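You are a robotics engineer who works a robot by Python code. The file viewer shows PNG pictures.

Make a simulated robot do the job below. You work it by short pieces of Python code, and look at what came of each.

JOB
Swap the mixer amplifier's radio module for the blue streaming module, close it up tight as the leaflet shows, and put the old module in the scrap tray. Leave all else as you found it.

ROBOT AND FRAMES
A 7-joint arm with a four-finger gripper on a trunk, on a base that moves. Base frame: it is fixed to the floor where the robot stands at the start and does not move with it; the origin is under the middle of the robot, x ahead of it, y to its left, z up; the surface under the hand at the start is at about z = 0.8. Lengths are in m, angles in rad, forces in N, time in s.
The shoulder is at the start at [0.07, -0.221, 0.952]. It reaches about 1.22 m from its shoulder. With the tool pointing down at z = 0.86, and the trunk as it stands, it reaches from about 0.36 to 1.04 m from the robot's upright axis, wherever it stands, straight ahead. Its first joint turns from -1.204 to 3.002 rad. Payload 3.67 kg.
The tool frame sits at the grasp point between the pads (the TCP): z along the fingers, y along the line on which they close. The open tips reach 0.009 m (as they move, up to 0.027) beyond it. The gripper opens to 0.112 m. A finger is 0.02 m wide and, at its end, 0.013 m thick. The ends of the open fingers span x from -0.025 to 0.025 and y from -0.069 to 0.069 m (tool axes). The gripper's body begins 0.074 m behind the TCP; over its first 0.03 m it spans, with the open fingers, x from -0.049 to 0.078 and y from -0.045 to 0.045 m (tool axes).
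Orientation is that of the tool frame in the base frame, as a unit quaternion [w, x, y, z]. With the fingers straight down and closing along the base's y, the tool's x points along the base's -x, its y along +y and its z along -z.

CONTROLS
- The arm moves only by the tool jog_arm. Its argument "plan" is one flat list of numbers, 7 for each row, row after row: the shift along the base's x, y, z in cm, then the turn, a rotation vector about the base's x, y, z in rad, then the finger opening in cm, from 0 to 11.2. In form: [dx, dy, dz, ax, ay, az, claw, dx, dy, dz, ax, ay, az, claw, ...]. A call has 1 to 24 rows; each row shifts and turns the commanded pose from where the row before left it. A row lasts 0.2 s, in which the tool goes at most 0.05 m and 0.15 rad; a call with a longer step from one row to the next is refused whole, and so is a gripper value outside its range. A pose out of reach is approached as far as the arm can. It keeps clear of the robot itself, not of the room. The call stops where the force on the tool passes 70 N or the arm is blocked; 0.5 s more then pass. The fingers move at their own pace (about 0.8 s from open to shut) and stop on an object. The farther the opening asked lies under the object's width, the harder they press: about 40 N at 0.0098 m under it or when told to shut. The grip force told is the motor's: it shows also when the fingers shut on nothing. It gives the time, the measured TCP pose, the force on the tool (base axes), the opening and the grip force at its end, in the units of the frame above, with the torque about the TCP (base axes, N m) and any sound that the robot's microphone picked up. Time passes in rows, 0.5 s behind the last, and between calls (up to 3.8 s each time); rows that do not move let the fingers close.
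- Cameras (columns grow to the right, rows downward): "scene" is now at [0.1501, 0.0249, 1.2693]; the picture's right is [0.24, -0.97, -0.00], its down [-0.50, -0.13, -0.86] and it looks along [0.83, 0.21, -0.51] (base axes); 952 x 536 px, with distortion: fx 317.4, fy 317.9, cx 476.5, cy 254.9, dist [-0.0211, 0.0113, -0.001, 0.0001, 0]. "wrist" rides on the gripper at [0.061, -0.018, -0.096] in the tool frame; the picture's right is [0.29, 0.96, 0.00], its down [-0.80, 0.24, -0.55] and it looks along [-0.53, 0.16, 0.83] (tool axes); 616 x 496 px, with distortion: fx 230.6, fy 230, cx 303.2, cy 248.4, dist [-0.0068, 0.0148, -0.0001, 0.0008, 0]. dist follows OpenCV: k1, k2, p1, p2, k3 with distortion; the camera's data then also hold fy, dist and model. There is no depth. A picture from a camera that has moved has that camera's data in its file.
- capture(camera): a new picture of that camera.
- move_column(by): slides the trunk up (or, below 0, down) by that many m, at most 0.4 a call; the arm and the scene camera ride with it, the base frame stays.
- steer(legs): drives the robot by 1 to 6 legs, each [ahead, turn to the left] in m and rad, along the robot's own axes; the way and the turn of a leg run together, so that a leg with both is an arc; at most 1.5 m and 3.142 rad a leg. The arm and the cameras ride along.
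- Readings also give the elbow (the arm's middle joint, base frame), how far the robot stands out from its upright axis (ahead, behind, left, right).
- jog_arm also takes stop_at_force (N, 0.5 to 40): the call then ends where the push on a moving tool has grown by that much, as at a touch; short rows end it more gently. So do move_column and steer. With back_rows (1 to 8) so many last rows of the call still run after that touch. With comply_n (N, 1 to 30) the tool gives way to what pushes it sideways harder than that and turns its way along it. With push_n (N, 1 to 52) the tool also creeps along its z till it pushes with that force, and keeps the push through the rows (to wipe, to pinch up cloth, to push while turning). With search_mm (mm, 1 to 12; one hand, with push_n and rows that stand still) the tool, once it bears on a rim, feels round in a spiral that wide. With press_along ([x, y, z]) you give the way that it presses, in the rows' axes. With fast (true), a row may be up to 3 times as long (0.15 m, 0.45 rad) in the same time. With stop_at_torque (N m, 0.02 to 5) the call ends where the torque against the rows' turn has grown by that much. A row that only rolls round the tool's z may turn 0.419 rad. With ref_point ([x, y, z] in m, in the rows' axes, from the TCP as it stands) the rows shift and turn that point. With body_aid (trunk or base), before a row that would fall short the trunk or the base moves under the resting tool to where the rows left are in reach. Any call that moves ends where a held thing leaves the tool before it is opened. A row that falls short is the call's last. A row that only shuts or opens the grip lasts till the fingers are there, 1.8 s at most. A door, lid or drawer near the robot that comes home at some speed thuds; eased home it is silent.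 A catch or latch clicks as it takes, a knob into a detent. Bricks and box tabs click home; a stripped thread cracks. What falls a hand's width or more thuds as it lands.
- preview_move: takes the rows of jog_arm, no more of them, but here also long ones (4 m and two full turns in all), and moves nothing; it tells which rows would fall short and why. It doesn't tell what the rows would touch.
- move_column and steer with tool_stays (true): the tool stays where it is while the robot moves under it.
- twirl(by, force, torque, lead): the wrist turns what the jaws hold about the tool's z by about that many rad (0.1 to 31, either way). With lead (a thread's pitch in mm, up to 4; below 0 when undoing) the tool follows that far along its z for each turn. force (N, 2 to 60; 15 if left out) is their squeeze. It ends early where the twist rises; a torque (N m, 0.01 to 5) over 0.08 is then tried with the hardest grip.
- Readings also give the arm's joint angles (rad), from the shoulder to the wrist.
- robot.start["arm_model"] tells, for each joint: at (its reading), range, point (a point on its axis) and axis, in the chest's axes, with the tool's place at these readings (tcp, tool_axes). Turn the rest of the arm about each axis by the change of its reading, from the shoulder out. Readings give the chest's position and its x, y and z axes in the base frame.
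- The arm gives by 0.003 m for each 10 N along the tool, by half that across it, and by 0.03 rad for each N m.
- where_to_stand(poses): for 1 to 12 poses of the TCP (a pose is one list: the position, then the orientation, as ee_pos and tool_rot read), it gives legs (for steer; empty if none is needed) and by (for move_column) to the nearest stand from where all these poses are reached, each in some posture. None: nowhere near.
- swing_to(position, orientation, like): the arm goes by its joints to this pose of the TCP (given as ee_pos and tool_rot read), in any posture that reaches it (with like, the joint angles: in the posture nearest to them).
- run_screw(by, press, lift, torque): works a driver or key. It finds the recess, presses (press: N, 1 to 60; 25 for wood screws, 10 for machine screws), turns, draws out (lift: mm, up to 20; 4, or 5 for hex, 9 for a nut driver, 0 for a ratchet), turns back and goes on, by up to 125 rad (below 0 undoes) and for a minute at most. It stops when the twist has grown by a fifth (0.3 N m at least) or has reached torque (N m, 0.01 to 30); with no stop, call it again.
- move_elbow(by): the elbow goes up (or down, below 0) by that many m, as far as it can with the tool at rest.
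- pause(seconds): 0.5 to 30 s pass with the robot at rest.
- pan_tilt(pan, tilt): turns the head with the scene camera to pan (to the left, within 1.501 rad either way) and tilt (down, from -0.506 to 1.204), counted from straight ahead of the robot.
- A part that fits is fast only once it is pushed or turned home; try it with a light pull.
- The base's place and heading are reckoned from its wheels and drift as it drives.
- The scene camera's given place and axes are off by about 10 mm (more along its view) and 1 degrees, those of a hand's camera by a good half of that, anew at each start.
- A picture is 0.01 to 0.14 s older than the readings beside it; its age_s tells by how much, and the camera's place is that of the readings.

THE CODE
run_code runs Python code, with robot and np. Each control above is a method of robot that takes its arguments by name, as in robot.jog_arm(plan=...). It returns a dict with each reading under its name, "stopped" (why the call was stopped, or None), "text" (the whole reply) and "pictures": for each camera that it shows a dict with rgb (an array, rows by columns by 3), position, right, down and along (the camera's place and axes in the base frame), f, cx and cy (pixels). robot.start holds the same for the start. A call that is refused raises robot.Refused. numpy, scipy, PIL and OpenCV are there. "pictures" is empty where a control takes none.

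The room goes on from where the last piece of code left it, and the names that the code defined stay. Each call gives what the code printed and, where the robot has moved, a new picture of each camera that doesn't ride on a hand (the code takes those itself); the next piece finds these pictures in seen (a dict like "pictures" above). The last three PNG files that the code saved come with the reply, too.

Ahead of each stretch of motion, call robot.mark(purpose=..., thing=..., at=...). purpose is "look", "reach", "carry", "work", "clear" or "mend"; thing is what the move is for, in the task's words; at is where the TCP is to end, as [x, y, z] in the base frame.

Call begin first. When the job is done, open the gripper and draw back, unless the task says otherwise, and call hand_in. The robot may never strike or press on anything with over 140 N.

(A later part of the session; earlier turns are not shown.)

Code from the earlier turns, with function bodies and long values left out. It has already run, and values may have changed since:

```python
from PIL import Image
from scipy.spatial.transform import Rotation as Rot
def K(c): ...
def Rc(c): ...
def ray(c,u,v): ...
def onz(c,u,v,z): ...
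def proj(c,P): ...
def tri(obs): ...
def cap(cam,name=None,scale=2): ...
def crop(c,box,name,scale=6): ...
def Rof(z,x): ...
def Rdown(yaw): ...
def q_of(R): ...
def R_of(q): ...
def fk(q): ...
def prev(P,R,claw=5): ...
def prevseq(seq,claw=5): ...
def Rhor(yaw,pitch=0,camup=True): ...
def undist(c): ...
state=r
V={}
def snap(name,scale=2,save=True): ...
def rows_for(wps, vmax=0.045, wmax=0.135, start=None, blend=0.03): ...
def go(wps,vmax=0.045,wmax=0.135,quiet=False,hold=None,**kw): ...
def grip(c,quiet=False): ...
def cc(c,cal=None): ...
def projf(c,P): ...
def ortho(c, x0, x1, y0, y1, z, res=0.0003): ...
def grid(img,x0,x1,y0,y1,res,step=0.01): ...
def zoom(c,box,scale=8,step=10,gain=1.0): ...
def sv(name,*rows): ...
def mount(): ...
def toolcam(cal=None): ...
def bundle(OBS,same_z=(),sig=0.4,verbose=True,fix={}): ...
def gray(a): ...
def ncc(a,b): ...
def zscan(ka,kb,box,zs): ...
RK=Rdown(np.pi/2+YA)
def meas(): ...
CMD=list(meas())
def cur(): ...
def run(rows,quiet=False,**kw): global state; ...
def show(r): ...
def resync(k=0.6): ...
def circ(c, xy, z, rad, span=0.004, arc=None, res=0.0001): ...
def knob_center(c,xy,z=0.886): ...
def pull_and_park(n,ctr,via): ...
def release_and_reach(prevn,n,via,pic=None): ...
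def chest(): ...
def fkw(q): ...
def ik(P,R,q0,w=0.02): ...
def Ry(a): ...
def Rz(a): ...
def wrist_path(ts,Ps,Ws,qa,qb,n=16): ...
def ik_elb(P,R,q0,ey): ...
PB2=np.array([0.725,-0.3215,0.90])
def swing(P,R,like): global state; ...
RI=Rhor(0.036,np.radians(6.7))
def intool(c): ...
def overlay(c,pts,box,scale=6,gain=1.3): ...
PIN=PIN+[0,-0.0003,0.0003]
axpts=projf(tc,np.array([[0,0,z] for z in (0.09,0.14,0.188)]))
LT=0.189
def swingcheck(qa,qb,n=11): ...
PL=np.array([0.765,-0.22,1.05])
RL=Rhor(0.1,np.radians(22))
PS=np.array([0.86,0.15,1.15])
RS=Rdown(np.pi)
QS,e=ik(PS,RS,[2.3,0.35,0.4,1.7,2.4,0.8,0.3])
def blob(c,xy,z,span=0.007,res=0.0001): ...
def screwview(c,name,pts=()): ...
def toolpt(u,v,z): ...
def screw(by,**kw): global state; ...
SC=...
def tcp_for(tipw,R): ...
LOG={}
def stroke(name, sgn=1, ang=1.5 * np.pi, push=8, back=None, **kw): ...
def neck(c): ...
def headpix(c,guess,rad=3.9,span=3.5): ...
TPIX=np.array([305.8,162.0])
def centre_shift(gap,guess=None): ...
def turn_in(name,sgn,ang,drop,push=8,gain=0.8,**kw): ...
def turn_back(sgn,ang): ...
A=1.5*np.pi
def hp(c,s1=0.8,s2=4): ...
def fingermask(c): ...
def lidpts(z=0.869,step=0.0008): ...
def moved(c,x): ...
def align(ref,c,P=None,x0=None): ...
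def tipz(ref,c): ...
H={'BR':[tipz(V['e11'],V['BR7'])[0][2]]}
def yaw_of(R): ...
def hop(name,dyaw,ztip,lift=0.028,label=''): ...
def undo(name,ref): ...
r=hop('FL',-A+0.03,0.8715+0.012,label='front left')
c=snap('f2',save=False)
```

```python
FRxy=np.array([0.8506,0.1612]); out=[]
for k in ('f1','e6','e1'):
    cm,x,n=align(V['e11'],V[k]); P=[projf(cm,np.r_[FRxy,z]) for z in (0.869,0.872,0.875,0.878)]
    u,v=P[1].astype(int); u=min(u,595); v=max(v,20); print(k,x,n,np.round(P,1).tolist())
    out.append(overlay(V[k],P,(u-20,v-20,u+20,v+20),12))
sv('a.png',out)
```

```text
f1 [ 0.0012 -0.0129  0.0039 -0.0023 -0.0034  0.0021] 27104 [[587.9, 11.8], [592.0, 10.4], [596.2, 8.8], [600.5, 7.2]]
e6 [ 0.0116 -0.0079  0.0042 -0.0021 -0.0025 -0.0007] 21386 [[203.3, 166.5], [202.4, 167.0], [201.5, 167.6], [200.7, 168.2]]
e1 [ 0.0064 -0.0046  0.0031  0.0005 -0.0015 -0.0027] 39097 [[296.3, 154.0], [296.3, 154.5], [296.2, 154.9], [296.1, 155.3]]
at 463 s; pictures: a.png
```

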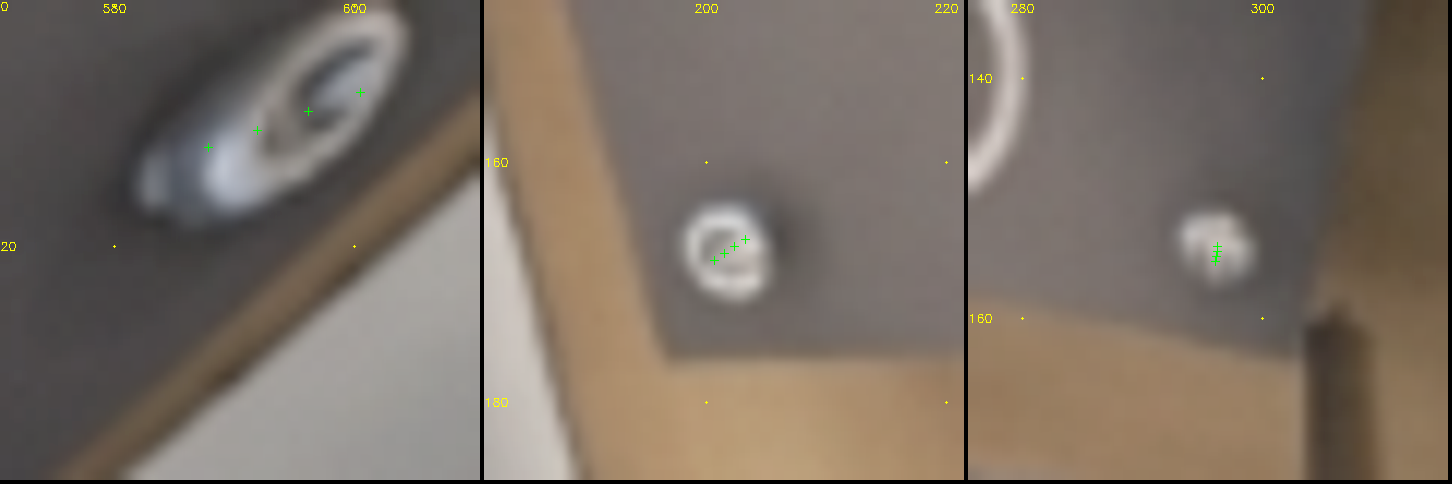

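```python
QL=np.array([2.302,0.337,-0.562,2.215,2.379,-1.286,0.208])
qn=np.array(state['joint angles'])
P1=np.array([0.88,0.17,1.15]); R1=Rdown(-1.6)
q1,e=ik(P1,R1,qn+[0.2,0,-0.2,0,0.1,-0.1,1.9]); print(q1.round(2),e); swingcheck(q1,QL)
```

```text
[ 2.05  0.6   1.04  1.72  1.94  1.29 -0.57] 6.308334365321667e-05
0.0 tip [0.88  0.17  0.961] tcp [0.88 0.17 1.15] cam [0.86 0.26 1.25] wrist [0.88  0.17  1.371] elb [ 0.59 -0.2   1.49]
0.1 tip [0.878 0.199 0.899] tcp [0.873 0.18  1.087] cam [0.86 0.26 1.2 ] wrist [0.867 0.158 1.307] elb [ 0.59 -0.19  1.5 ]
0.2 tip [0.876 0.213 0.847] tcp [0.864 0.177 1.032] cam [0.86 0.25 1.15] wrist [0.849 0.135 1.249] elb [ 0.59 -0.18  1.51]
0.3 tip [0.877 0.213 0.806] tcp [0.854 0.162 0.986] cam [0.85 0.22 1.11] wrist [0.827 0.101 1.198] elb [ 0.59 -0.17  1.52]
0.4 tip [0.882 0.197 0.778] tcp [0.845 0.134 0.952] cam [0.85 0.18 1.08] wrist [0.8   0.06  1.156] elb [ 0.59 -0.16  1.53]
0.5 tip [0.894 0.164 0.765] tcp [0.837 0.094 0.931] cam [0.84 0.13 1.06] wrist [0.769 0.011 1.125] elb [ 0.59 -0.16  1.54]
0.6 tip [0.91  0.114 0.768] tcp [0.829 0.043 0.924] cam [0.83 0.07 1.06] wrist [ 0.735 -0.041  1.106] elb [ 0.59 -0.15  1.55]
0.7 tip [0.928 0.048 0.79 ] tcp [ 0.821 -0.017  0.931] cam [ 0.81 -0.    1.07] wrist [ 0.696 -0.094  1.097] elb [ 0.58 -0.14  1.56]
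0.8 tip [ 0.942 -0.031  0.832] tcp [ 0.809 -0.084  0.955] cam [ 0.79 -0.07  1.09] wrist [ 0.654 -0.146  1.1  ] elb [ 0.58 -0.13  1.58]
0.9 tip [ 0.947 -0.117  0.896] tcp [ 0.791 -0.153  0.996] cam [ 0.75 -0.14  1.13] wrist [ 0.608 -0.195  1.114] elb [ 0.57 -0.13  1.59]
1.0 tip [ 0.939 -0.202  0.982] tcp [ 0.765 -0.219  1.053] cam [ 0.7  -0.2   1.17] wrist [ 0.56  -0.238  1.136] elb [ 0.56 -0.12  1.6 ]
at 463 s; pictures: none, as the robot has not moved
```

```python
p,R=meas(); P0=np.array([0.85,0.37,1.14]); q0,e=ik(P0,R,qn); print(q0.round(2),e); swingcheck(q0,QS,7)
```

```text
[ 1.86  0.34  1.31  1.64  1.84  1.4  -2.37] 3.7526513689691715e-05
0.0 tip [0.85  0.37  0.951] tcp [0.85 0.37 1.14] cam [0.78 0.31 1.24] wrist [0.85  0.37  1.361] elb [ 0.67 -0.07  1.44]
0.17 tip [0.832 0.35  0.939] tcp [0.839 0.354 1.128] cam [0.75 0.34 1.23] wrist [0.847 0.359 1.349] elb [ 0.65 -0.06  1.48]
0.33 tip [0.822 0.321 0.932] tcp [0.834 0.328 1.12 ] cam [0.76 0.37 1.22] wrist [0.849 0.336 1.341] elb [ 0.64 -0.06  1.52]
0.5 tip [0.82  0.287 0.93 ] tcp [0.835 0.294 1.118] cam [0.79 0.38 1.22] wrist [0.852 0.303 1.338] elb [ 0.62 -0.05  1.56]
0.67 tip [0.825 0.247 0.934] tcp [0.84  0.253 1.122] cam [0.85 0.35 1.22] wrist [0.857 0.26  1.343] elb [ 0.59 -0.05  1.6 ]
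0.83 tip [0.839 0.202 0.946] tcp [0.848 0.206 1.135] cam [0.91 0.28 1.23] wrist [0.86  0.209 1.356] elb [ 0.57 -0.05  1.64]
1.0 tip [0.859 0.152 0.966] tcp [0.859 0.152 1.155] cam [0.95 0.17 1.26] wrist [0.859 0.152 1.377] elb [ 0.53 -0.05  1.67]
at 463 s; pictures: none, as the robot has not moved
```

```python
robot.mark(purpose='carry',thing='screwdriver to its rest on the tray',at=list(PIN))
CMD[:]=list(meas()); p,R=cur()
go([(p+[0,0,0.03],R,0),(P0,R,0)],quiet=True)
c=snap('f3',save=False)
r=swing(PS,RS,QS); assert not r['stopped']
c=snap('f4',save=False)
r=swing(PL,RL,QL); assert not r['stopped']; resync()
r=go([(PIN+[-0.003,0.004,0.045],RI,0)]); resync()
c=snap('f5'); sv('a.png',[overlay(V[k],axpts,(255,145,365,300),6) for k in ('d11','f5')])
```

```text
pos [0.8611, 0.1498, 1.1502] q [0.003, 1.0, 0.002, -0.001] F [-0.5, 0.1, -0.4] T [0.0, -0.02, 0.04] open 0.0316 grip 37.0 J [2.429, 0.274, 0.421, 1.778, 2.492, 0.864, 0.632] elb [0.5364, -0.0567, 1.6604] t 469.1
  > stops so far: 1
pos [0.7656, -0.2203, 1.0489] q [-0.027, 0.829, 0.043, 0.557] F [0.2, -0.1, -0.4] T [-0.05, 0.06, 0.04] open 0.0316 grip 36.7 J [2.325, 0.379, -0.545, 2.211, 2.365, -1.25, 0.166] elb [0.553, -0.1403, 1.6045] t 473.5
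  > stops so far: 1
pos [0.7918, -0.3157, 0.8916] q [-0.014, 0.747, 0.014, 0.665] F [-0.2, 0.1, -0.3] T [0.01, 0.03, -0.02] open 0.0316 grip 36.9 J [1.892, 0.67, -0.312, 1.822, 2.384, -1.527, 0.079] elb [0.5776, -0.2608, 1.3945] t 475.3
  > stops so far: 1
at 475 s; pictures: scene, f5.png, a.png
```

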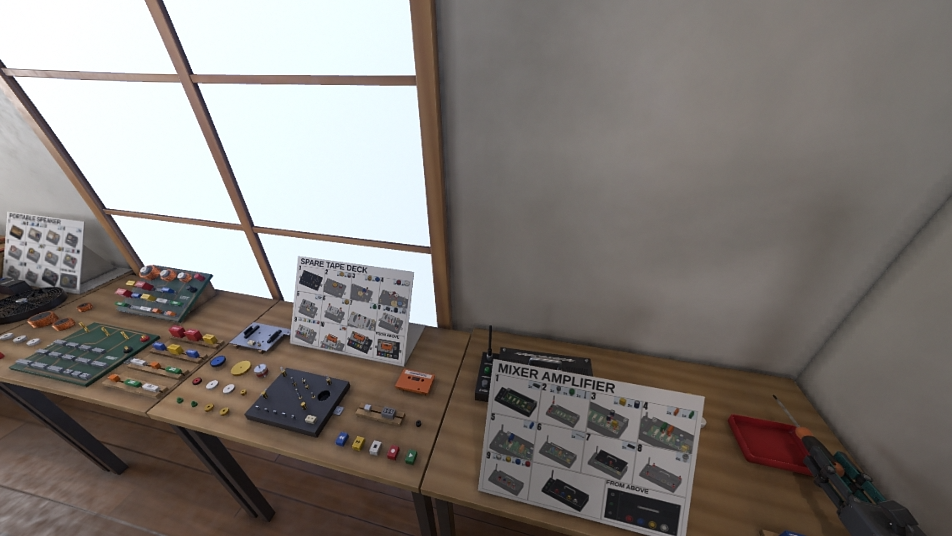

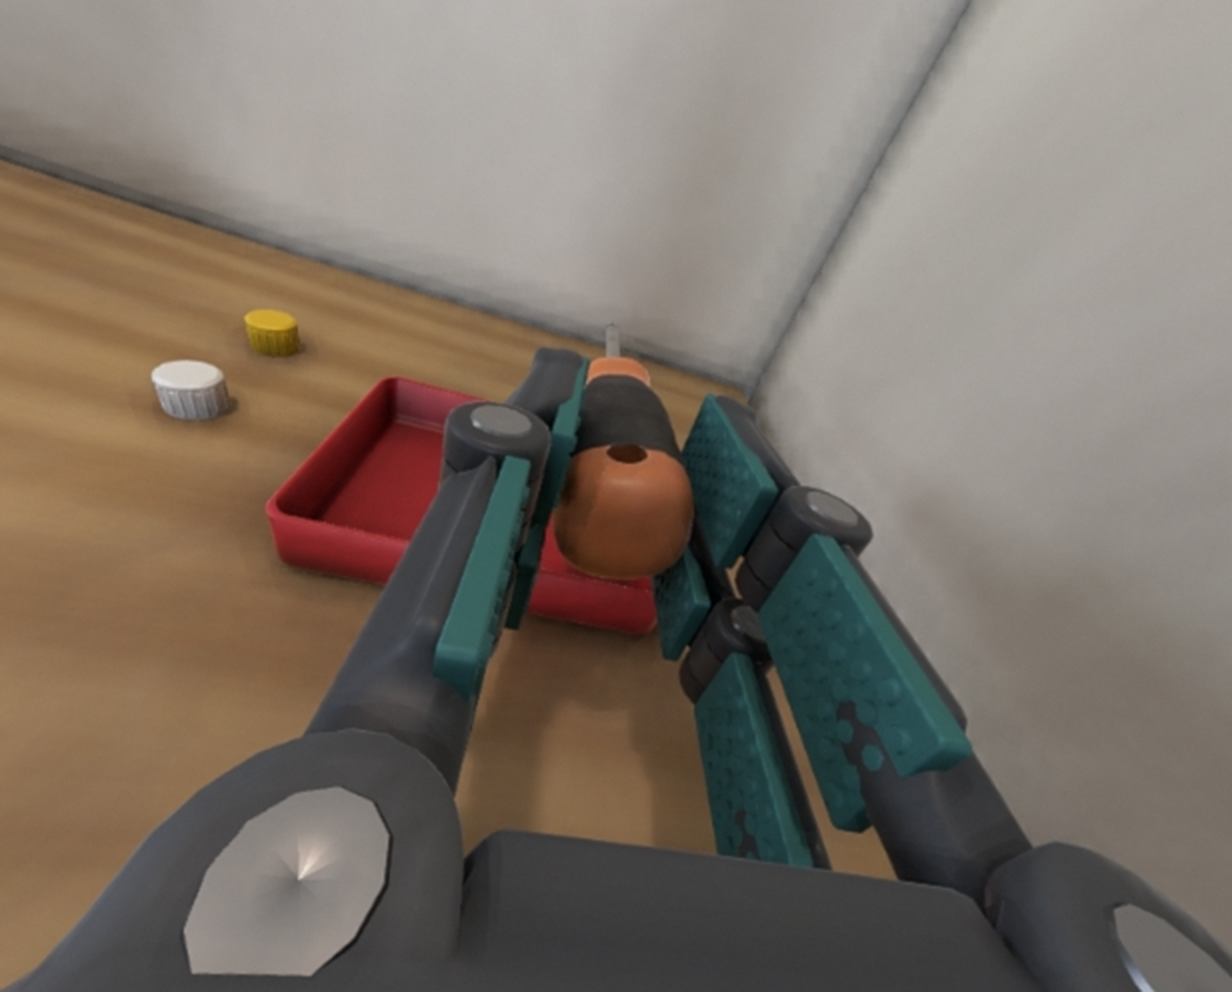

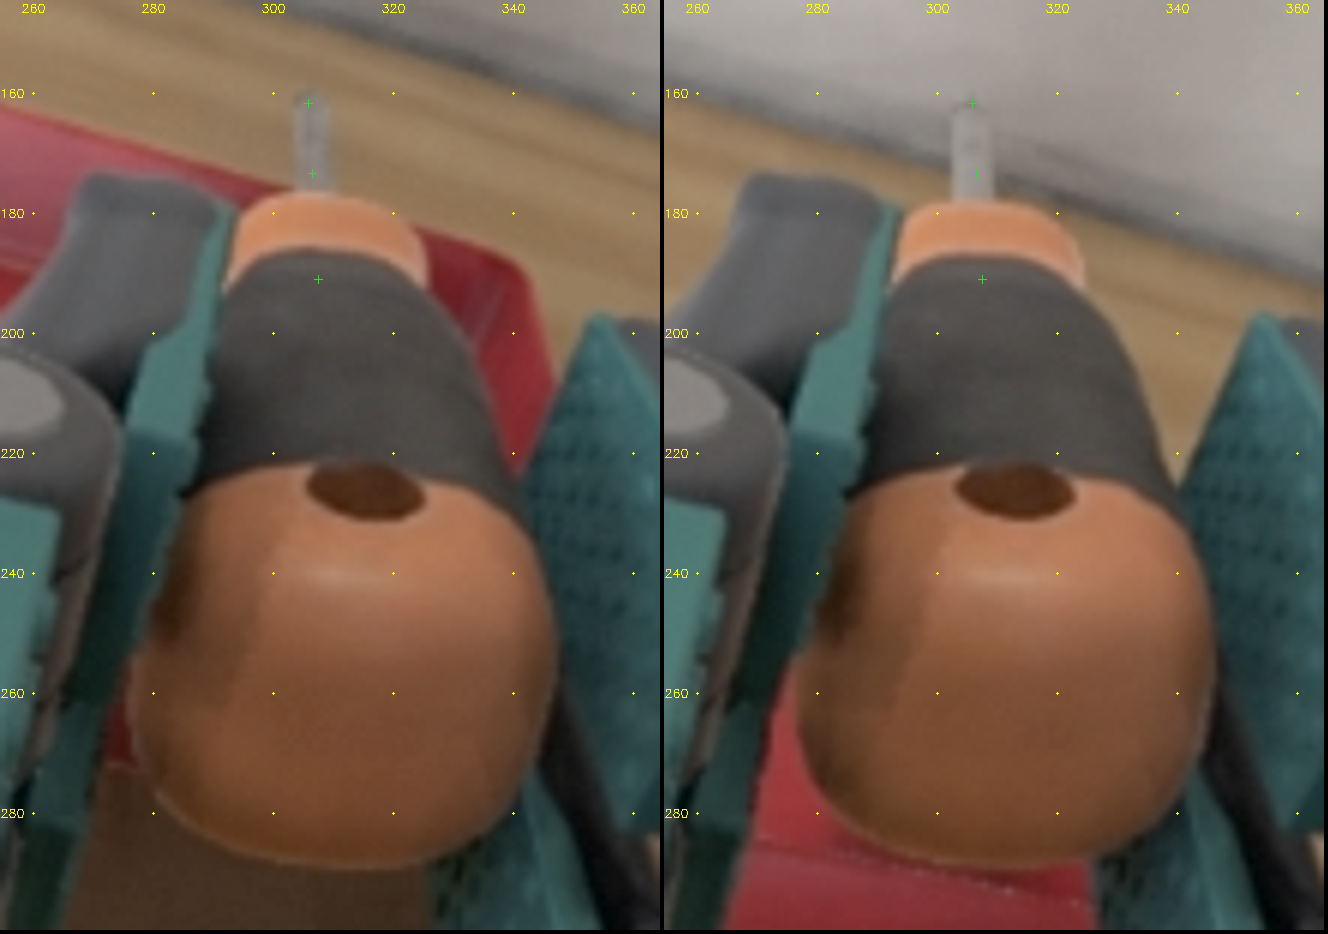

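```python
go([(PIN+[0,0,0.008],RI,0)],vmax=0.02,quiet=True); resync()
r=go([(PIN+[0,0,-0.001],RI,0)],vmax=0.002,stop_at_force=3)
DRV_IN2=meas()
robot.mark(purpose='clear',thing='screwdriver',at=list(PB2))
run([[0]*6+[3.0],[0]*6+[3.6],[0]*6+[4.4]])
c=snap('f6',save=False); sv('a.png',[overlay(V[k],axpts,(255,145,365,300),6) for k in ('d10','f6')])
```

```text
pos [0.7962, -0.3171, 0.8477] q [-0.014, 0.747, 0.013, 0.664] F [0.4, 0.0, -1.3] T [-0.02, 0.03, -0.01] open 0.0316 grip 37.3 J [1.791, 0.674, -0.253, 1.747, 2.4, -1.532, 0.084] elb [0.5831, -0.263, 1.3504] t 478.2
  > stops so far: 1
  > stopped in row 6: the force on the tool changed by as much as was asked; the commanded pose now lies on the row's line, as far along as the tool got
pos [0.7956, -0.3176, 0.8475] q [-0.013, 0.747, 0.014, 0.665] F [-0.5, -0.3, -0.7] T [0.03, 0.02, -0.01] open 0.0437 grip 0.1 J [1.787, 0.675, -0.251, 1.745, 2.402, -1.534, 0.08] elb [0.5825, -0.2619, 1.35] t 479.6
  > mean force: [-0.15, 0.02, 0.14]
  > stops so far: 1
at 480 s; pictures: scene, a.png
```

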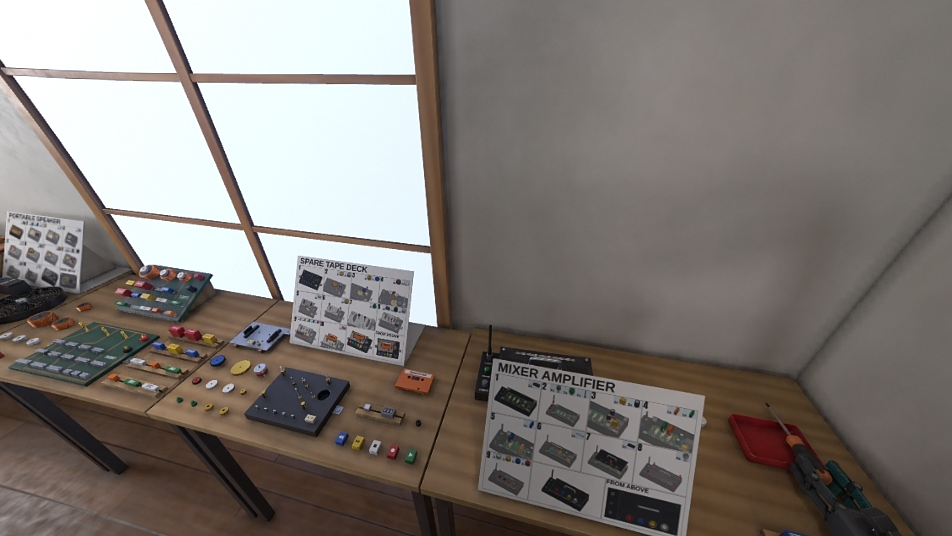

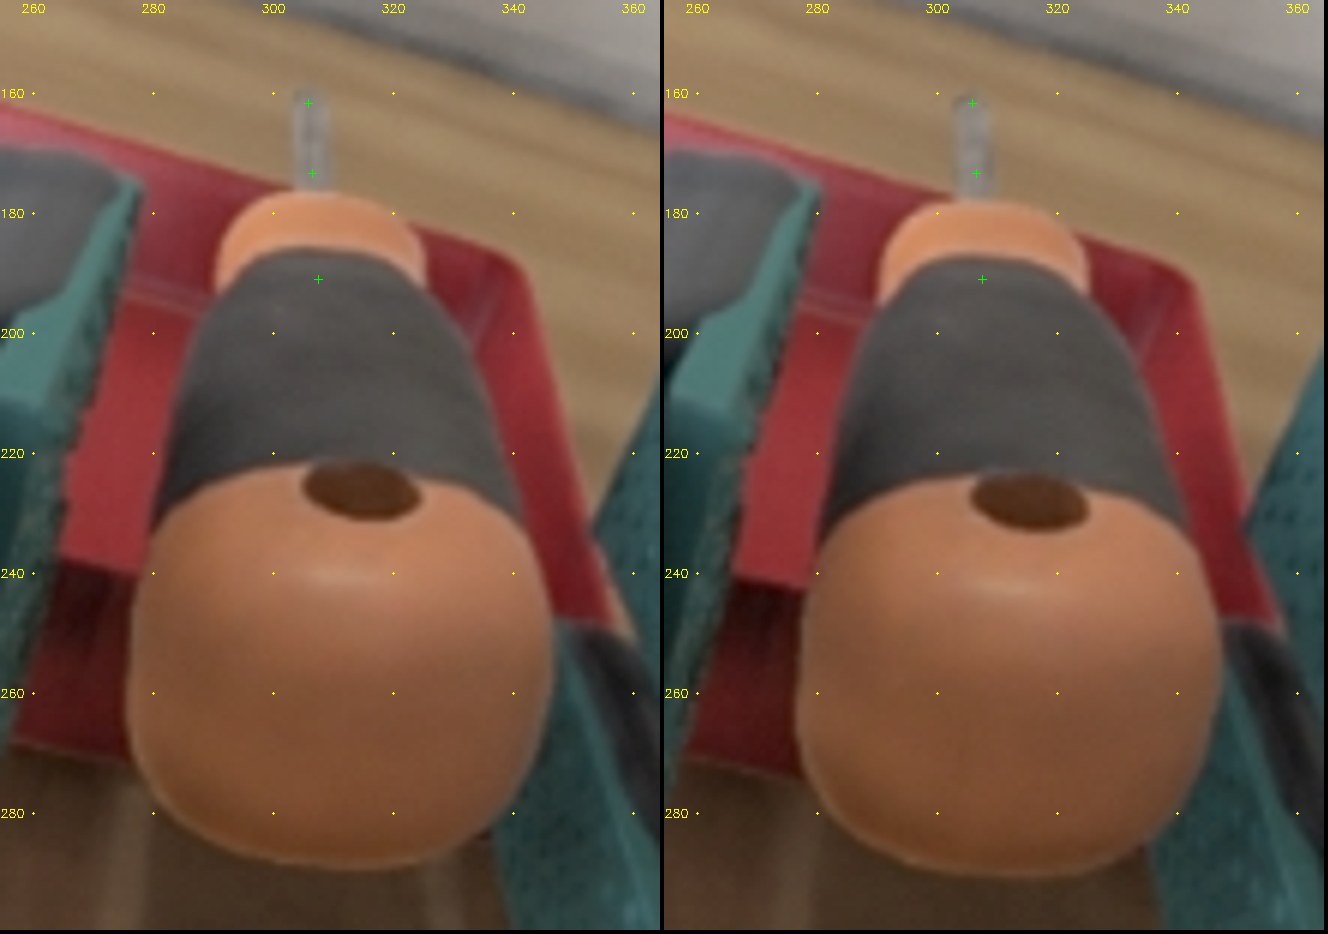

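```python
def hand_spheres(p,R,opening=0.05,drv=False):
    S=[];h=opening/2+0.008
    for sx in(-0.015,0.015):
        for sy in(-1,1):
            S+=[(p+R@[sx,sy*h,0.018],0.012),(p+R@[sx,sy*(h+0.008),-0.015],0.018),(p+R@[sx,sy*(h*0.5+0.022),-0.05],0.018)]
    S+=[(p+R@[0,0,z],0.056) for z in(-0.11,-0.15)]+[(p+R@[0,0,-0.22],0.052),(p+R@[0.07,-0.02,-0.11],0.035),(p+R@[0.04,0,-0.1],0.04)]
    if drv: S+=[(p+R@[0,0,z],r) for z,r in((0.05,0.017),(0.085,0.014),(0.12,0.004),(0.155,0.004),(0.187,0.004))]
    return S
_a,_b=np.meshgrid(np.linspace(0,1,30),np.linspace(0,1,30))
LEAF=(np.array([0.605,-0.02,0.80])+_a.reshape(-1,1)*[-0.012,0.425,0]+_b.reshape(-1,1)*[0.148,0.0,0.268])
def boxd(p,lo,hi): return np.linalg.norm(np.maximum(np.maximum(np.array(lo)-p,p-np.array(hi)),0))
def clearance(q,opening=0.05,drv=False):
    p,R,pts=fkw(q);S=hand_spheres(p,R,opening,drv)+[(pts[3]+(pts[5]-pts[3])*t,0.058) for t in np.linspace(0,0.9,8)]
    d=dict(leaf=min(np.linalg.norm(LEAF-c,axis=1).min()-r for c,r in S),wall=min(1.095-c[0]-r for c,r in S),door=min(c[1]+0.445-r for c,r in S),
      table=min(boxd(c,[0.56,-0.46,0],[1.1,1.5,0.802])-r for c,r in S),amp=min(boxd(c,[0.815,0.145,0.8],[0.985,0.47,0.9])-r for c,r in S),ant=min(boxd(c,[0.925,0.445,0.8],[0.94,0.46,0.98])-r for c,r in S),
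      mod=min(boxd(c,[0.645,-0.245,0.8],[0.675,-0.19,0.852])-r for c,r in S),tray=min(boxd(c,[0.78,-0.355,0.8],[0.99,-0.2,0.865])-r for c,r in S))
    return d
def swingclear(qa,qb,**kw):
    ds=[clearance(qa+(qb-qa)*t,**kw) for t in np.linspace(0,1,25)]; return {k:round(min(d[k] for d in ds),3) for k in ds[0]}
ims=[[grid(ortho(cc(V[k]),0.89,0.945,0.23,0.35,z,0.0003),0.89,0.945,0.23,0.35,0.0003,0.01) for k in ('k1','e1','BR7')] for z in (0.888,0.893,0.898)]
sv('a.png',*ims)
qn=np.array(state['joint angles'])
PU=np.array([0.775,-0.27,0.97]);RU=Rhor(0.1,np.radians(15));qu,e=ik(PU,RU,qn);print(qu.round(2),e)
for PH in ([0.93,0.2,1.05],[0.93,0.26,1.08],[0.92,0.28,1.02]):
    qh,e=ik(np.array(PH),RK,[2.15,0.12,0.4,1.55,-0.7,-0.75,-0.8]);print(qh.round(2),swingclear(qu,qh))
```

```text
[ 2.12  0.52 -0.49  2.04  2.35 -1.43  0.13] 0.00010730063982882174
[ 2.19  0.2   0.49  1.57 -0.7  -0.84 -0.99] {'leaf': np.float64(-0.035), 'wall': np.float64(0.104), 'door': np.float64(0.102), 'table': np.float64(0.137), 'amp': np.float64(0.049), 'ant': np.float64(0.222), 'mod': np.float64(0.093), 'tray': np.float64(0.074)}
[ 2.21  0.13  0.54  1.53 -0.66 -0.89 -0.95] {'leaf': np.float64(-0.022), 'wall': np.float64(0.104), 'door': np.float64(0.102), 'table': np.float64(0.137), 'amp': np.float64(0.068), 'ant': np.float64(0.175), 'mod': np.float64(0.094), 'tray': np.float64(0.074)}
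[ 2.14  0.08  0.52  1.54 -0.68 -0.81 -0.9 ] {'leaf': np.float64(-0.028), 'wall': np.float64(0.114), 'door': np.float64(0.102), 'table': np.float64(0.125), 'amp': np.float64(0.029), 'ant': np.float64(0.137), 'mod': np.float64(0.093), 'tray': np.float64(0.074)}
at 480 s; pictures: a.png
```

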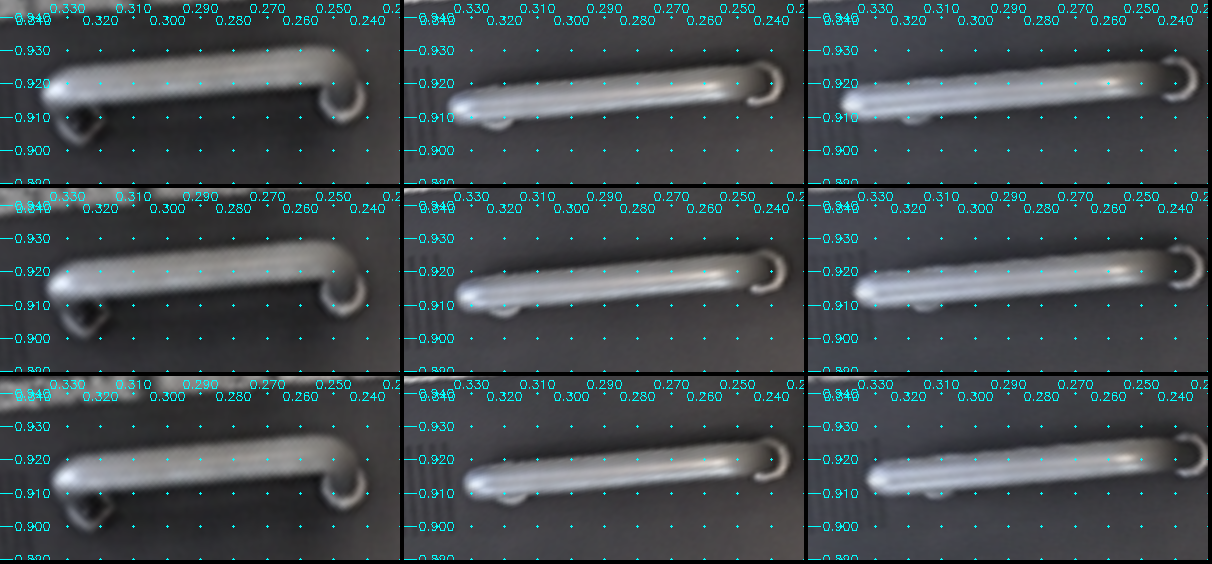

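```python
for PU,RU in ((np.array([0.775,-0.27,0.97]),Rhor(0.1,np.radians(15))),(np.array([0.80,-0.29,0.98]),Rhor(0.0,np.radians(15))),(np.array([0.80,-0.26,1.08]),Rhor(0.0,np.radians(20)))):
  qu,e=ik(PU,RU,qn);print(PU,qu.round(2),e)
  for PH in ([0.92,-0.05,1.02],[0.95,0.05,1.05],[0.95,0.2,1.15]):
    qh,e=ik(np.array(PH),RK,[2.15,0.3,0.3,1.55,-0.6,-0.75,-1.0]);print('   ',PH,qh.round(2),{k:float(v) for k,v in swingclear(qu,qh).items()})
```

```text
[ 0.775 -0.27   0.97 ] [ 2.12  0.52 -0.49  2.04  2.35 -1.43  0.13] 0.00010730063982882174
    [0.92, -0.05, 1.02] [ 2.24  0.46  0.26  1.6  -0.73 -0.79 -1.3 ] {'leaf': -0.003, 'wall': 0.114, 'door': 0.102, 'table': 0.119, 'amp': 0.128, 'ant': 0.419, 'mod': 0.092, 'tray': 0.072}
    [0.95, 0.05, 1.05] [ 2.22  0.34  0.35  1.54 -0.66 -0.84 -1.22] {'leaf': -0.029, 'wall': 0.084, 'door': 0.102, 'table': 0.137, 'amp': 0.099, 'ant': 0.366, 'mod': 0.093, 'tray': 0.074}
    [0.95, 0.2, 1.15] [ 2.3   0.18  0.47  1.5  -0.57 -0.97 -1.1 ] {'leaf': -0.003, 'wall': 0.084, 'door': 0.102, 'table': 0.137, 'amp': 0.104, 'ant': 0.264, 'mod': 0.095, 'tray': 0.074}
[ 0.8  -0.29  0.98] [ 2.15  0.52 -0.46  2.01  2.45 -1.35  0.14] 0.000119830462320649
    [0.92, -0.05, 1.02] [ 2.24  0.46  0.26  1.6  -0.73 -0.79 -1.3 ] {'leaf': 0.005, 'wall': 0.114, 'door': 0.096, 'table': 0.127, 'amp': 0.125, 'ant': 0.409, 'mod': 0.106, 'tray': 0.082}
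    [0.95, 0.05, 1.05] [ 2.22  0.34  0.35  1.54 -0.66 -0.84 -1.22] {'leaf': -0.02, 'wall': 0.084, 'door': 0.096, 'table': 0.147, 'amp': 0.097, 'ant': 0.354, 'mod': 0.108, 'tray': 0.084}
    [0.95, 0.2, 1.15] [ 2.3   0.18  0.47  1.5  -0.57 -0.97 -1.1 ] {'leaf': 0.018, 'wall': 0.084, 'door': 0.096, 'table': 0.147, 'amp': 0.113, 'ant': 0.263, 'mod': 0.108, 'tray': 0.084}
[ 0.8  -0.26  1.08] [ 2.36  0.35 -0.56  2.15  2.44 -1.2   0.25] 0.00019320433610593132
    [0.92, -0.05, 1.02] [ 2.24  0.46  0.26  1.6  -0.73 -0.79 -1.3 ] {'leaf': -0.004, 'wall': 0.114, 'door': 0.126, 'table': 0.151, 'amp': 0.138, 'ant': 0.407, 'mod': 0.202, 'tray': 0.17}
    [0.95, 0.05, 1.05] [ 2.22  0.34  0.35  1.54 -0.66 -0.84 -1.22] {'leaf': -0.007, 'wall': 0.084, 'door': 0.126, 'table': 0.172, 'amp': 0.114, 'ant': 0.353, 'mod': 0.209, 'tray': 0.176}
    [0.95, 0.2, 1.15] [ 2.3   0.18  0.47  1.5  -0.57 -0.97 -1.1 ] {'leaf': 0.021, 'wall': 0.084, 'door': 0.126, 'table': 0.238, 'amp': 0.14, 'ant': 0.264, 'mod': 0.211, 'tray': 0.182}
at 480 s; pictures: none, as the robot has not moved
```

```python
PU,RU=np.array([0.80,-0.29,0.96]),Rhor(0.0,np.radians(15)); qu,e=ik(PU,RU,qn)
best=None
for PH in ([0.92,-0.12,1.0],[0.92,-0.16,1.0],[0.93,-0.2,1.0],[0.95,-0.15,1.02]):
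  for yw in (0.6,1.2):
    qh,e=ik(np.array(PH),Rdown(yw),[2.15,0.45,0.1,1.55,-0.5,-0.7,-0.6]);cl=swingclear(qu,qh);print(PH,yw,qh.round(2),{k:float(v) for k,v in cl.items()})
```

```text
[0.92, -0.12, 1.0] 0.6 [ 2.24  0.41  0.07  1.56 -0.47 -0.71 -0.51] {'leaf': 0.04, 'wall': 0.119, 'door': 0.096, 'table': 0.107, 'amp': 0.154, 'ant': 0.452, 'mod': 0.089, 'tray': 0.064}
[0.92, -0.12, 1.0] 1.2 [ 2.23  0.5   0.17  1.56 -0.66 -0.76 -0.98] {'leaf': 0.034, 'wall': 0.113, 'door': 0.096, 'table': 0.106, 'amp': 0.144, 'ant': 0.443, 'mod': 0.088, 'tray': 0.063}
[0.92, -0.16, 1.0] 0.6 [ 2.24  0.46  0.05  1.52 -0.49 -0.73 -0.55] {'leaf': 0.053, 'wall': 0.119, 'door': 0.096, 'table': 0.106, 'amp': 0.17, 'ant': 0.468, 'mod': 0.089, 'tray': 0.064}
[0.92, -0.16, 1.0] 1.2 [ 2.23  0.55  0.16  1.52 -0.67 -0.78 -1.04] {'leaf': 0.041, 'wall': 0.113, 'door': 0.096, 'table': 0.106, 'amp': 0.161, 'ant': 0.457, 'mod': 0.088, 'tray': 0.063}
[0.93, -0.2, 1.0] 0.6 [ 2.22  0.5   0.05  1.45 -0.49 -0.77 -0.61] {'leaf': 0.069, 'wall': 0.109, 'door': 0.096, 'table': 0.104, 'amp': 0.187, 'ant': 0.482, 'mod': 0.089, 'tray': 0.064}
[0.93, -0.2, 1.0] 1.2 [ 2.21  0.59  0.16  1.45 -0.66 -0.82 -1.1 ] {'leaf': 0.057, 'wall': 0.103, 'door': 0.096, 'table': 0.105, 'amp': 0.176, 'ant': 0.469, 'mod': 0.088, 'tray': 0.063}
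[0.95, -0.15, 1.02] 0.6 [ 2.22  0.44  0.08  1.44 -0.47 -0.8  -0.56] {'leaf': 0.055, 'wall': 0.089, 'door': 0.096, 'table': 0.118, 'amp': 0.17, 'ant': 0.458, 'mod': 0.089, 'tray': 0.064}
[0.95, -0.15, 1.02] 1.2 [ 2.21  0.52  0.19  1.44 -0.63 -0.85 -1.05] {'leaf': 0.051, 'wall': 0.083, 'door': 0.096, 'table': 0.118, 'amp': 0.159, 'ant': 0.447, 'mod': 0.089, 'tray': 0.064}
at 480 s; pictures: none, as the robot has not moved
```

```python
p,R=cur()
r=go([(p+[-0.003,0,0.045],RI,4.8),(PU,RU,4.8)]); assert not r['stopped'] and r['elbow'][1]>-0.31
PHm=np.array([0.93,-0.19,1.0]);RHm=Rdown(0.6);QH,e=ik(PHm,RHm,[2.22,0.45,0.0,1.45,-0.45,-0.75,-0.6])
print(swingclear(np.array(state['joint angles']),QH))
HB=np.array([0.917,0.288,0.895])
robot.mark(purpose='reach',thing="lid's handle",at=[0.917,0.288,0.909])
r=swing(PHm,RHm,QH); assert not r['stopped']; resync()
c=snap('g0',save=False)
r=go([([0.922,0.2,0.99],RK,3.6),([0.917,0.288,0.965],RK,3.2)]); resync()
c=snap('g1')
sv('a.png',grid(ortho(cc(c),0.88,0.95,0.22,0.36,0.895,0.00015),0.88,0.95,0.22,0.36,0.00015,0.005))
```

```text
pos [0.8008, -0.2878, 0.9581] q [-0.001, 0.793, 0.004, 0.609] F [-0.5, -0.3, -0.1] T [0.0, -0.01, 0.01] open 0.0479 grip 0.2 J [2.105, 0.553, -0.421, 1.986, 2.449, -1.351, 0.105] elb [0.5761, -0.2156, 1.4927] t 481.6
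  > stops so far: 1
{'leaf': np.float64(0.072), 'wall': np.float64(0.109), 'door': np.float64(0.097), 'table': np.float64(0.105), 'amp': np.float64(0.187), 'ant': np.float64(0.482), 'mod': np.float64(0.087), 'tray': np.float64(0.061)}
pos [0.9304, -0.1891, 0.9994] q [0.001, -0.294, 0.956, 0.003] F [0.2, -0.1, 0.6] T [0.0, 0.0, 0.0] open 0.0479 grip 0.0 J [2.217, 0.459, 0.014, 1.459, -0.412, -0.752, -0.644] elb [0.5802, -0.1583, 1.5478] t 487.1
  > stops so far: 1
pos [0.917, 0.2859, 0.9664] q [0.0, 0.74, -0.672, 0.002] F [0.0, -0.4, -0.5] T [-0.02, -0.01, -0.03] open 0.0321 grip 0.0 J [2.1, 0.0, 0.431, 1.522, -0.595, -0.71, -0.955] elb [0.6467, 0.0847, 1.5355] t 491.0
  > stops so far: 1
at 491 s; pictures: scene, g1.png, a.png
```

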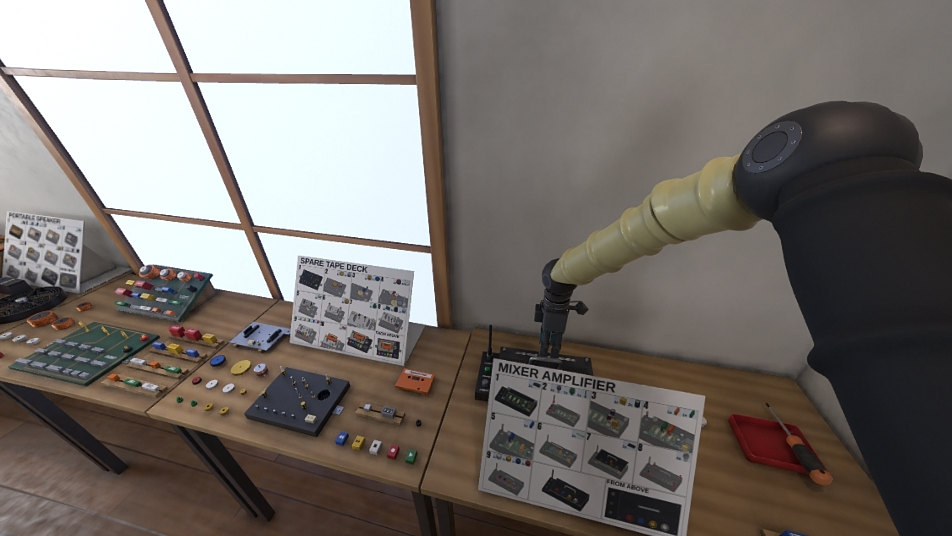

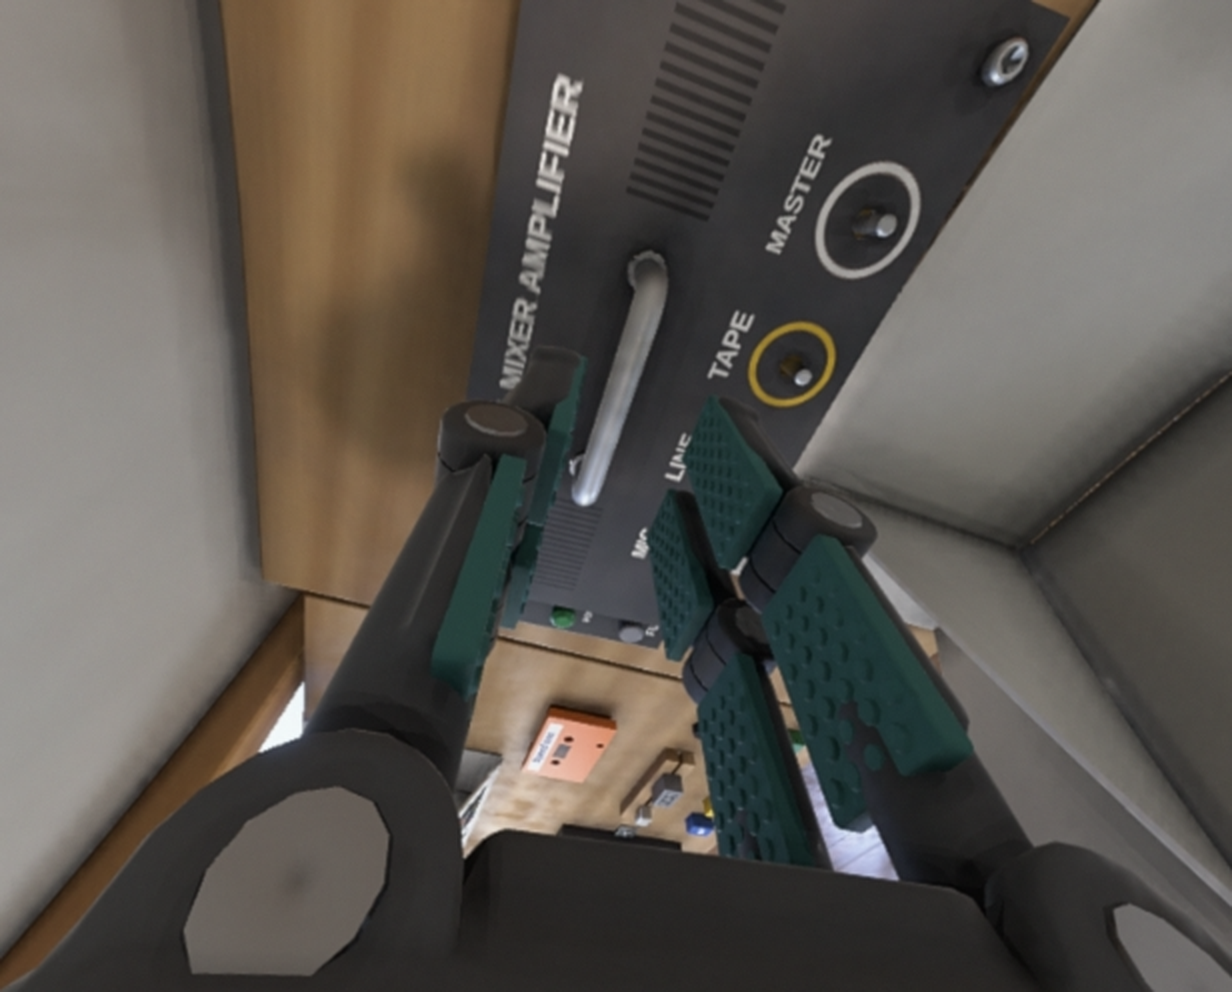

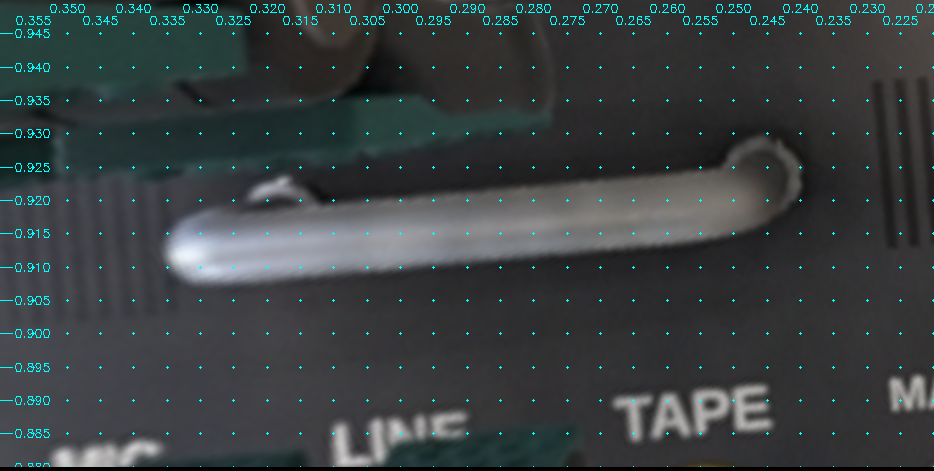

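```python
PG=np.array([0.9187,0.262,0.902])
go([(PG+[0,0,0.03],RK,3.0),(PG,RK,3.0)],vmax=0.02,quiet=True); resync()
c=snap('g2',save=False)
r=grip(0); LID_GRIP=meas(); LID_CMD=cur(); c=snap('g3')
robot.mark(purpose='work',thing='lid',at=list(PG+[0,0,0.04]))
r=run([[0,0,0.15,0,0,0,0]]*6+[[0]*7]*2,stop_at_force=14)
c=snap('g4')
```

```text
pos [0.9197, 0.262, 0.9024] q [0.002, 0.737, -0.676, 0.001] F [1.2, -0.6, 0.2] T [-0.02, -0.07, 0.02] open 0.01 grip 39.8 J [2.007, 0.016, 0.4, 1.497, -0.644, -0.648, -0.944] elb [0.6668, 0.0778, 1.486] t 493.0
  > mean force: [-0.14, -0.29, 0.64]
  > stops so far: 1
pos [0.9181, 0.2608, 0.9093] q [0.002, 0.738, -0.675, 0.001] F [-0.6, 0.8, -2.6] T [0.07, 0.08, 0.0] open 0.01 grip 39.6 J [2.019, 0.019, 0.403, 1.503, -0.641, -0.656, -0.948] elb [0.665, 0.074, 1.4958] t 494.8
  > mean force: [0.49, 0.5, -3.11]
  > stops so far: 1
at 495 s; pictures: scene, g3.png, g4.png
```

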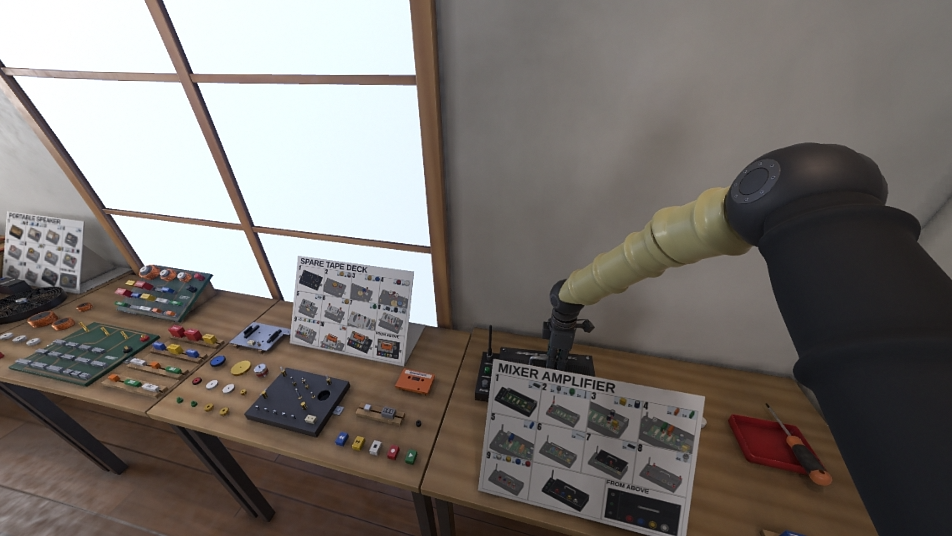

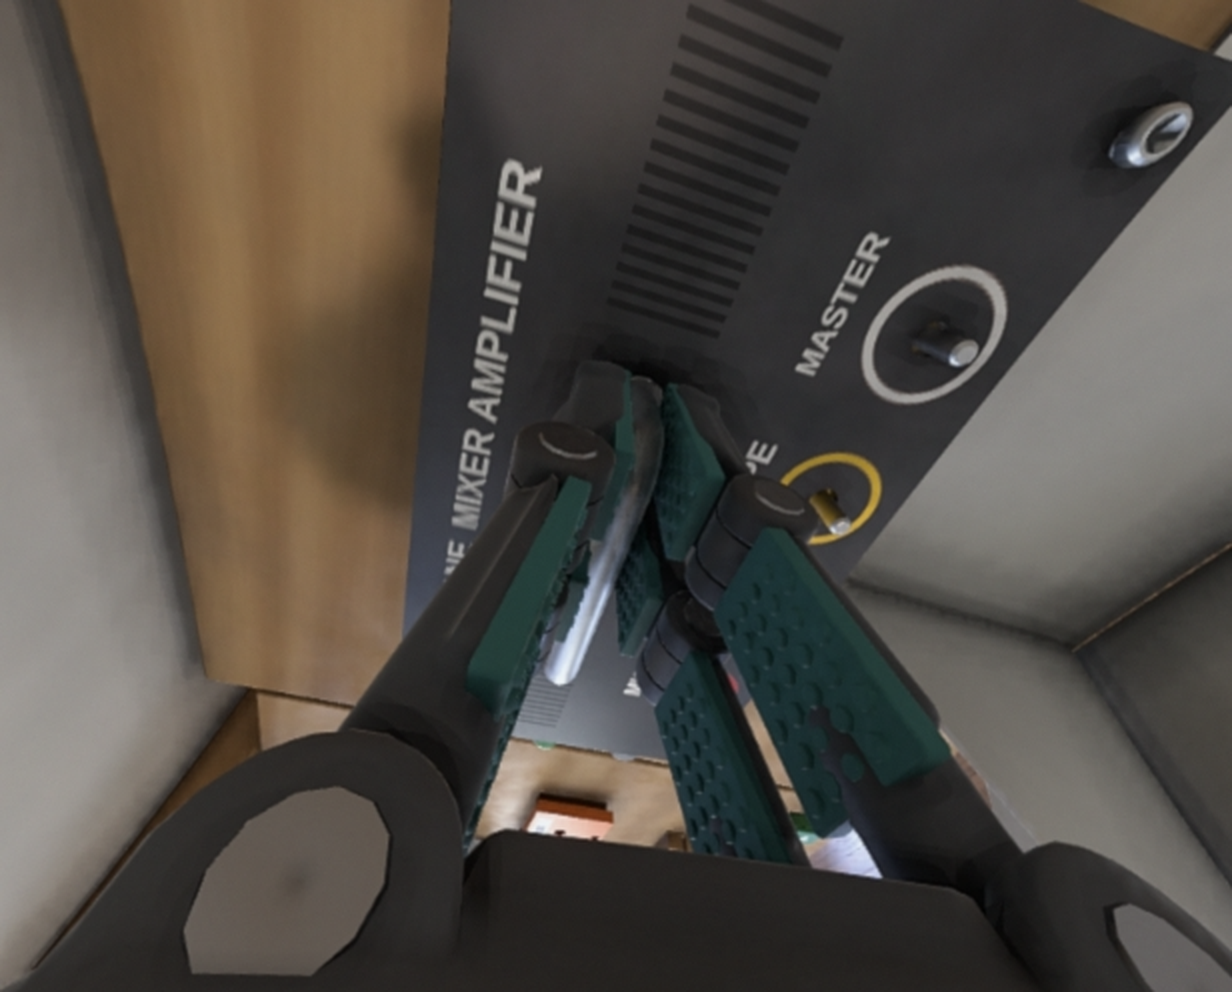

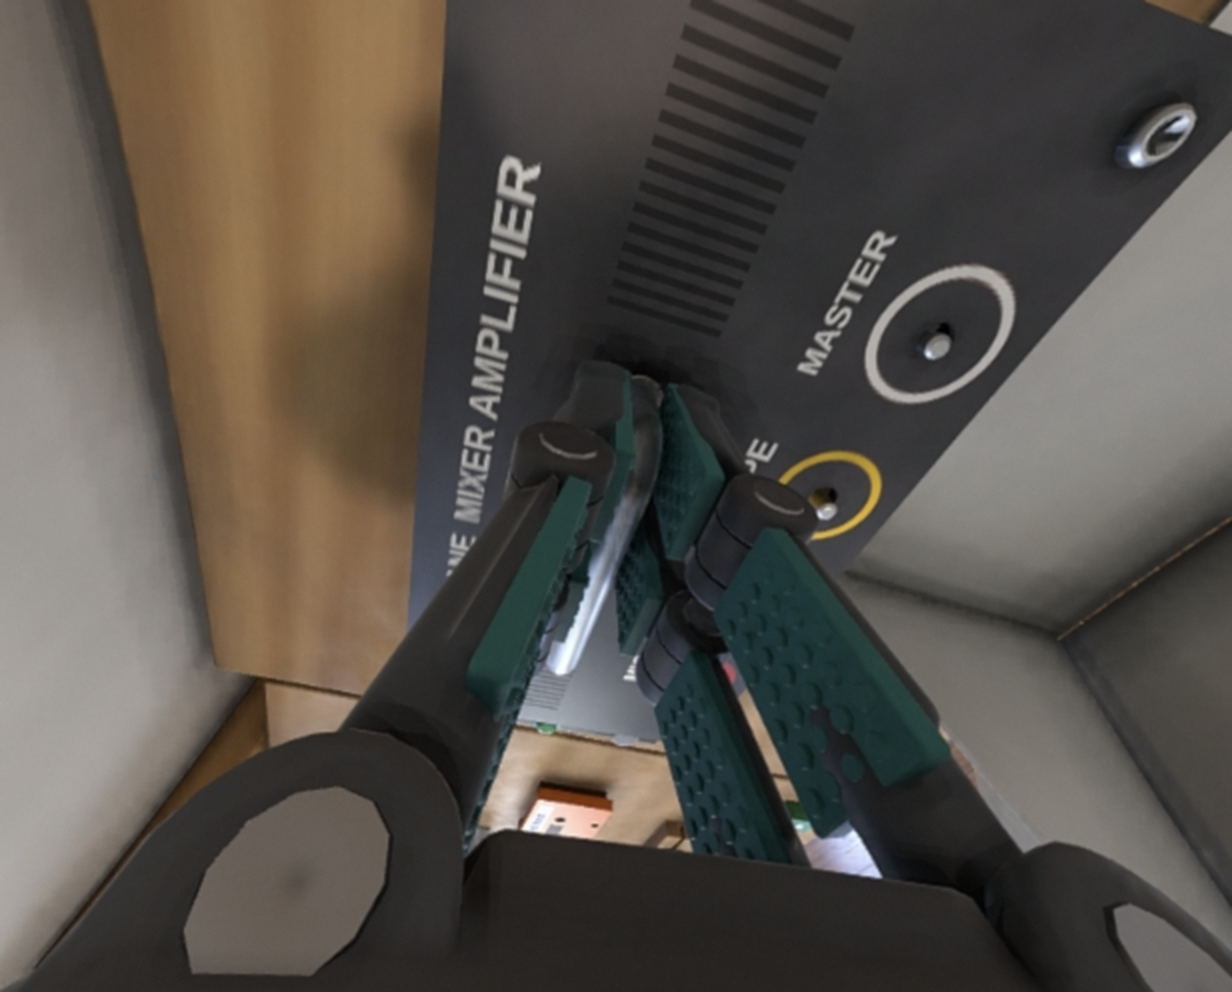

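```python
def lid_motion(ref,c):
    cm,x,n=align(ref,c); c2=cc(c)
    Rm=Rc(c2)@Rc(cm).T  # lid rotation in the world
    f=lambda P: np.array(c2['position'])+Rm@(np.array(P)-cm['position'])
    return Rm,f,n
Rm,f,n=lid_motion(V['g3'],V['g4']); print(Rot.from_matrix(Rm).as_rotvec(),n)
for k in SC: print(k,(f(np.r_[SC[k],0.869])-np.r_[SC[k],0.869])*1000)
r=robot.pause(seconds=1.0); state=r; show(r)
c=snap('g5',save=False)
sv('a.png',[zoom(V[k],(230,310,400,420),5,20,1.3) for k in ('g3',)],[zoom(V[k],(230,310,400,420),5,20,1.3) for k in ('g5',)])
sv('b.png',[zoom(V[k],(520,20,616,110),7,20,1.3) for k in ('g3','g5')])
```

```text
[ 0.0469 -0.0444  0.0196] 14063
FR [ 2.1406 -1.2379 -5.3858]
BR [1.761  1.023  0.6245]
BL [-3.2198  0.3326 10.9602]
FL [-2.8262 -1.9536  4.8594]
pos [0.9182, 0.2607, 0.9092] q [0.002, 0.737, -0.676, 0.001] F [-0.3, 0.1, -3.5] T [0.0, 0.0, 0.01] open 0.01 grip 40.3 J [2.019, 0.021, 0.403, 1.503, -0.641, -0.656, -0.948] elb [0.665, 0.0758, 1.4934] t 496.0
  > mean force: [0.11, 0.04, -2.68]
  > stops so far: 1
at 496 s; pictures: scene, a.png, b.png
```

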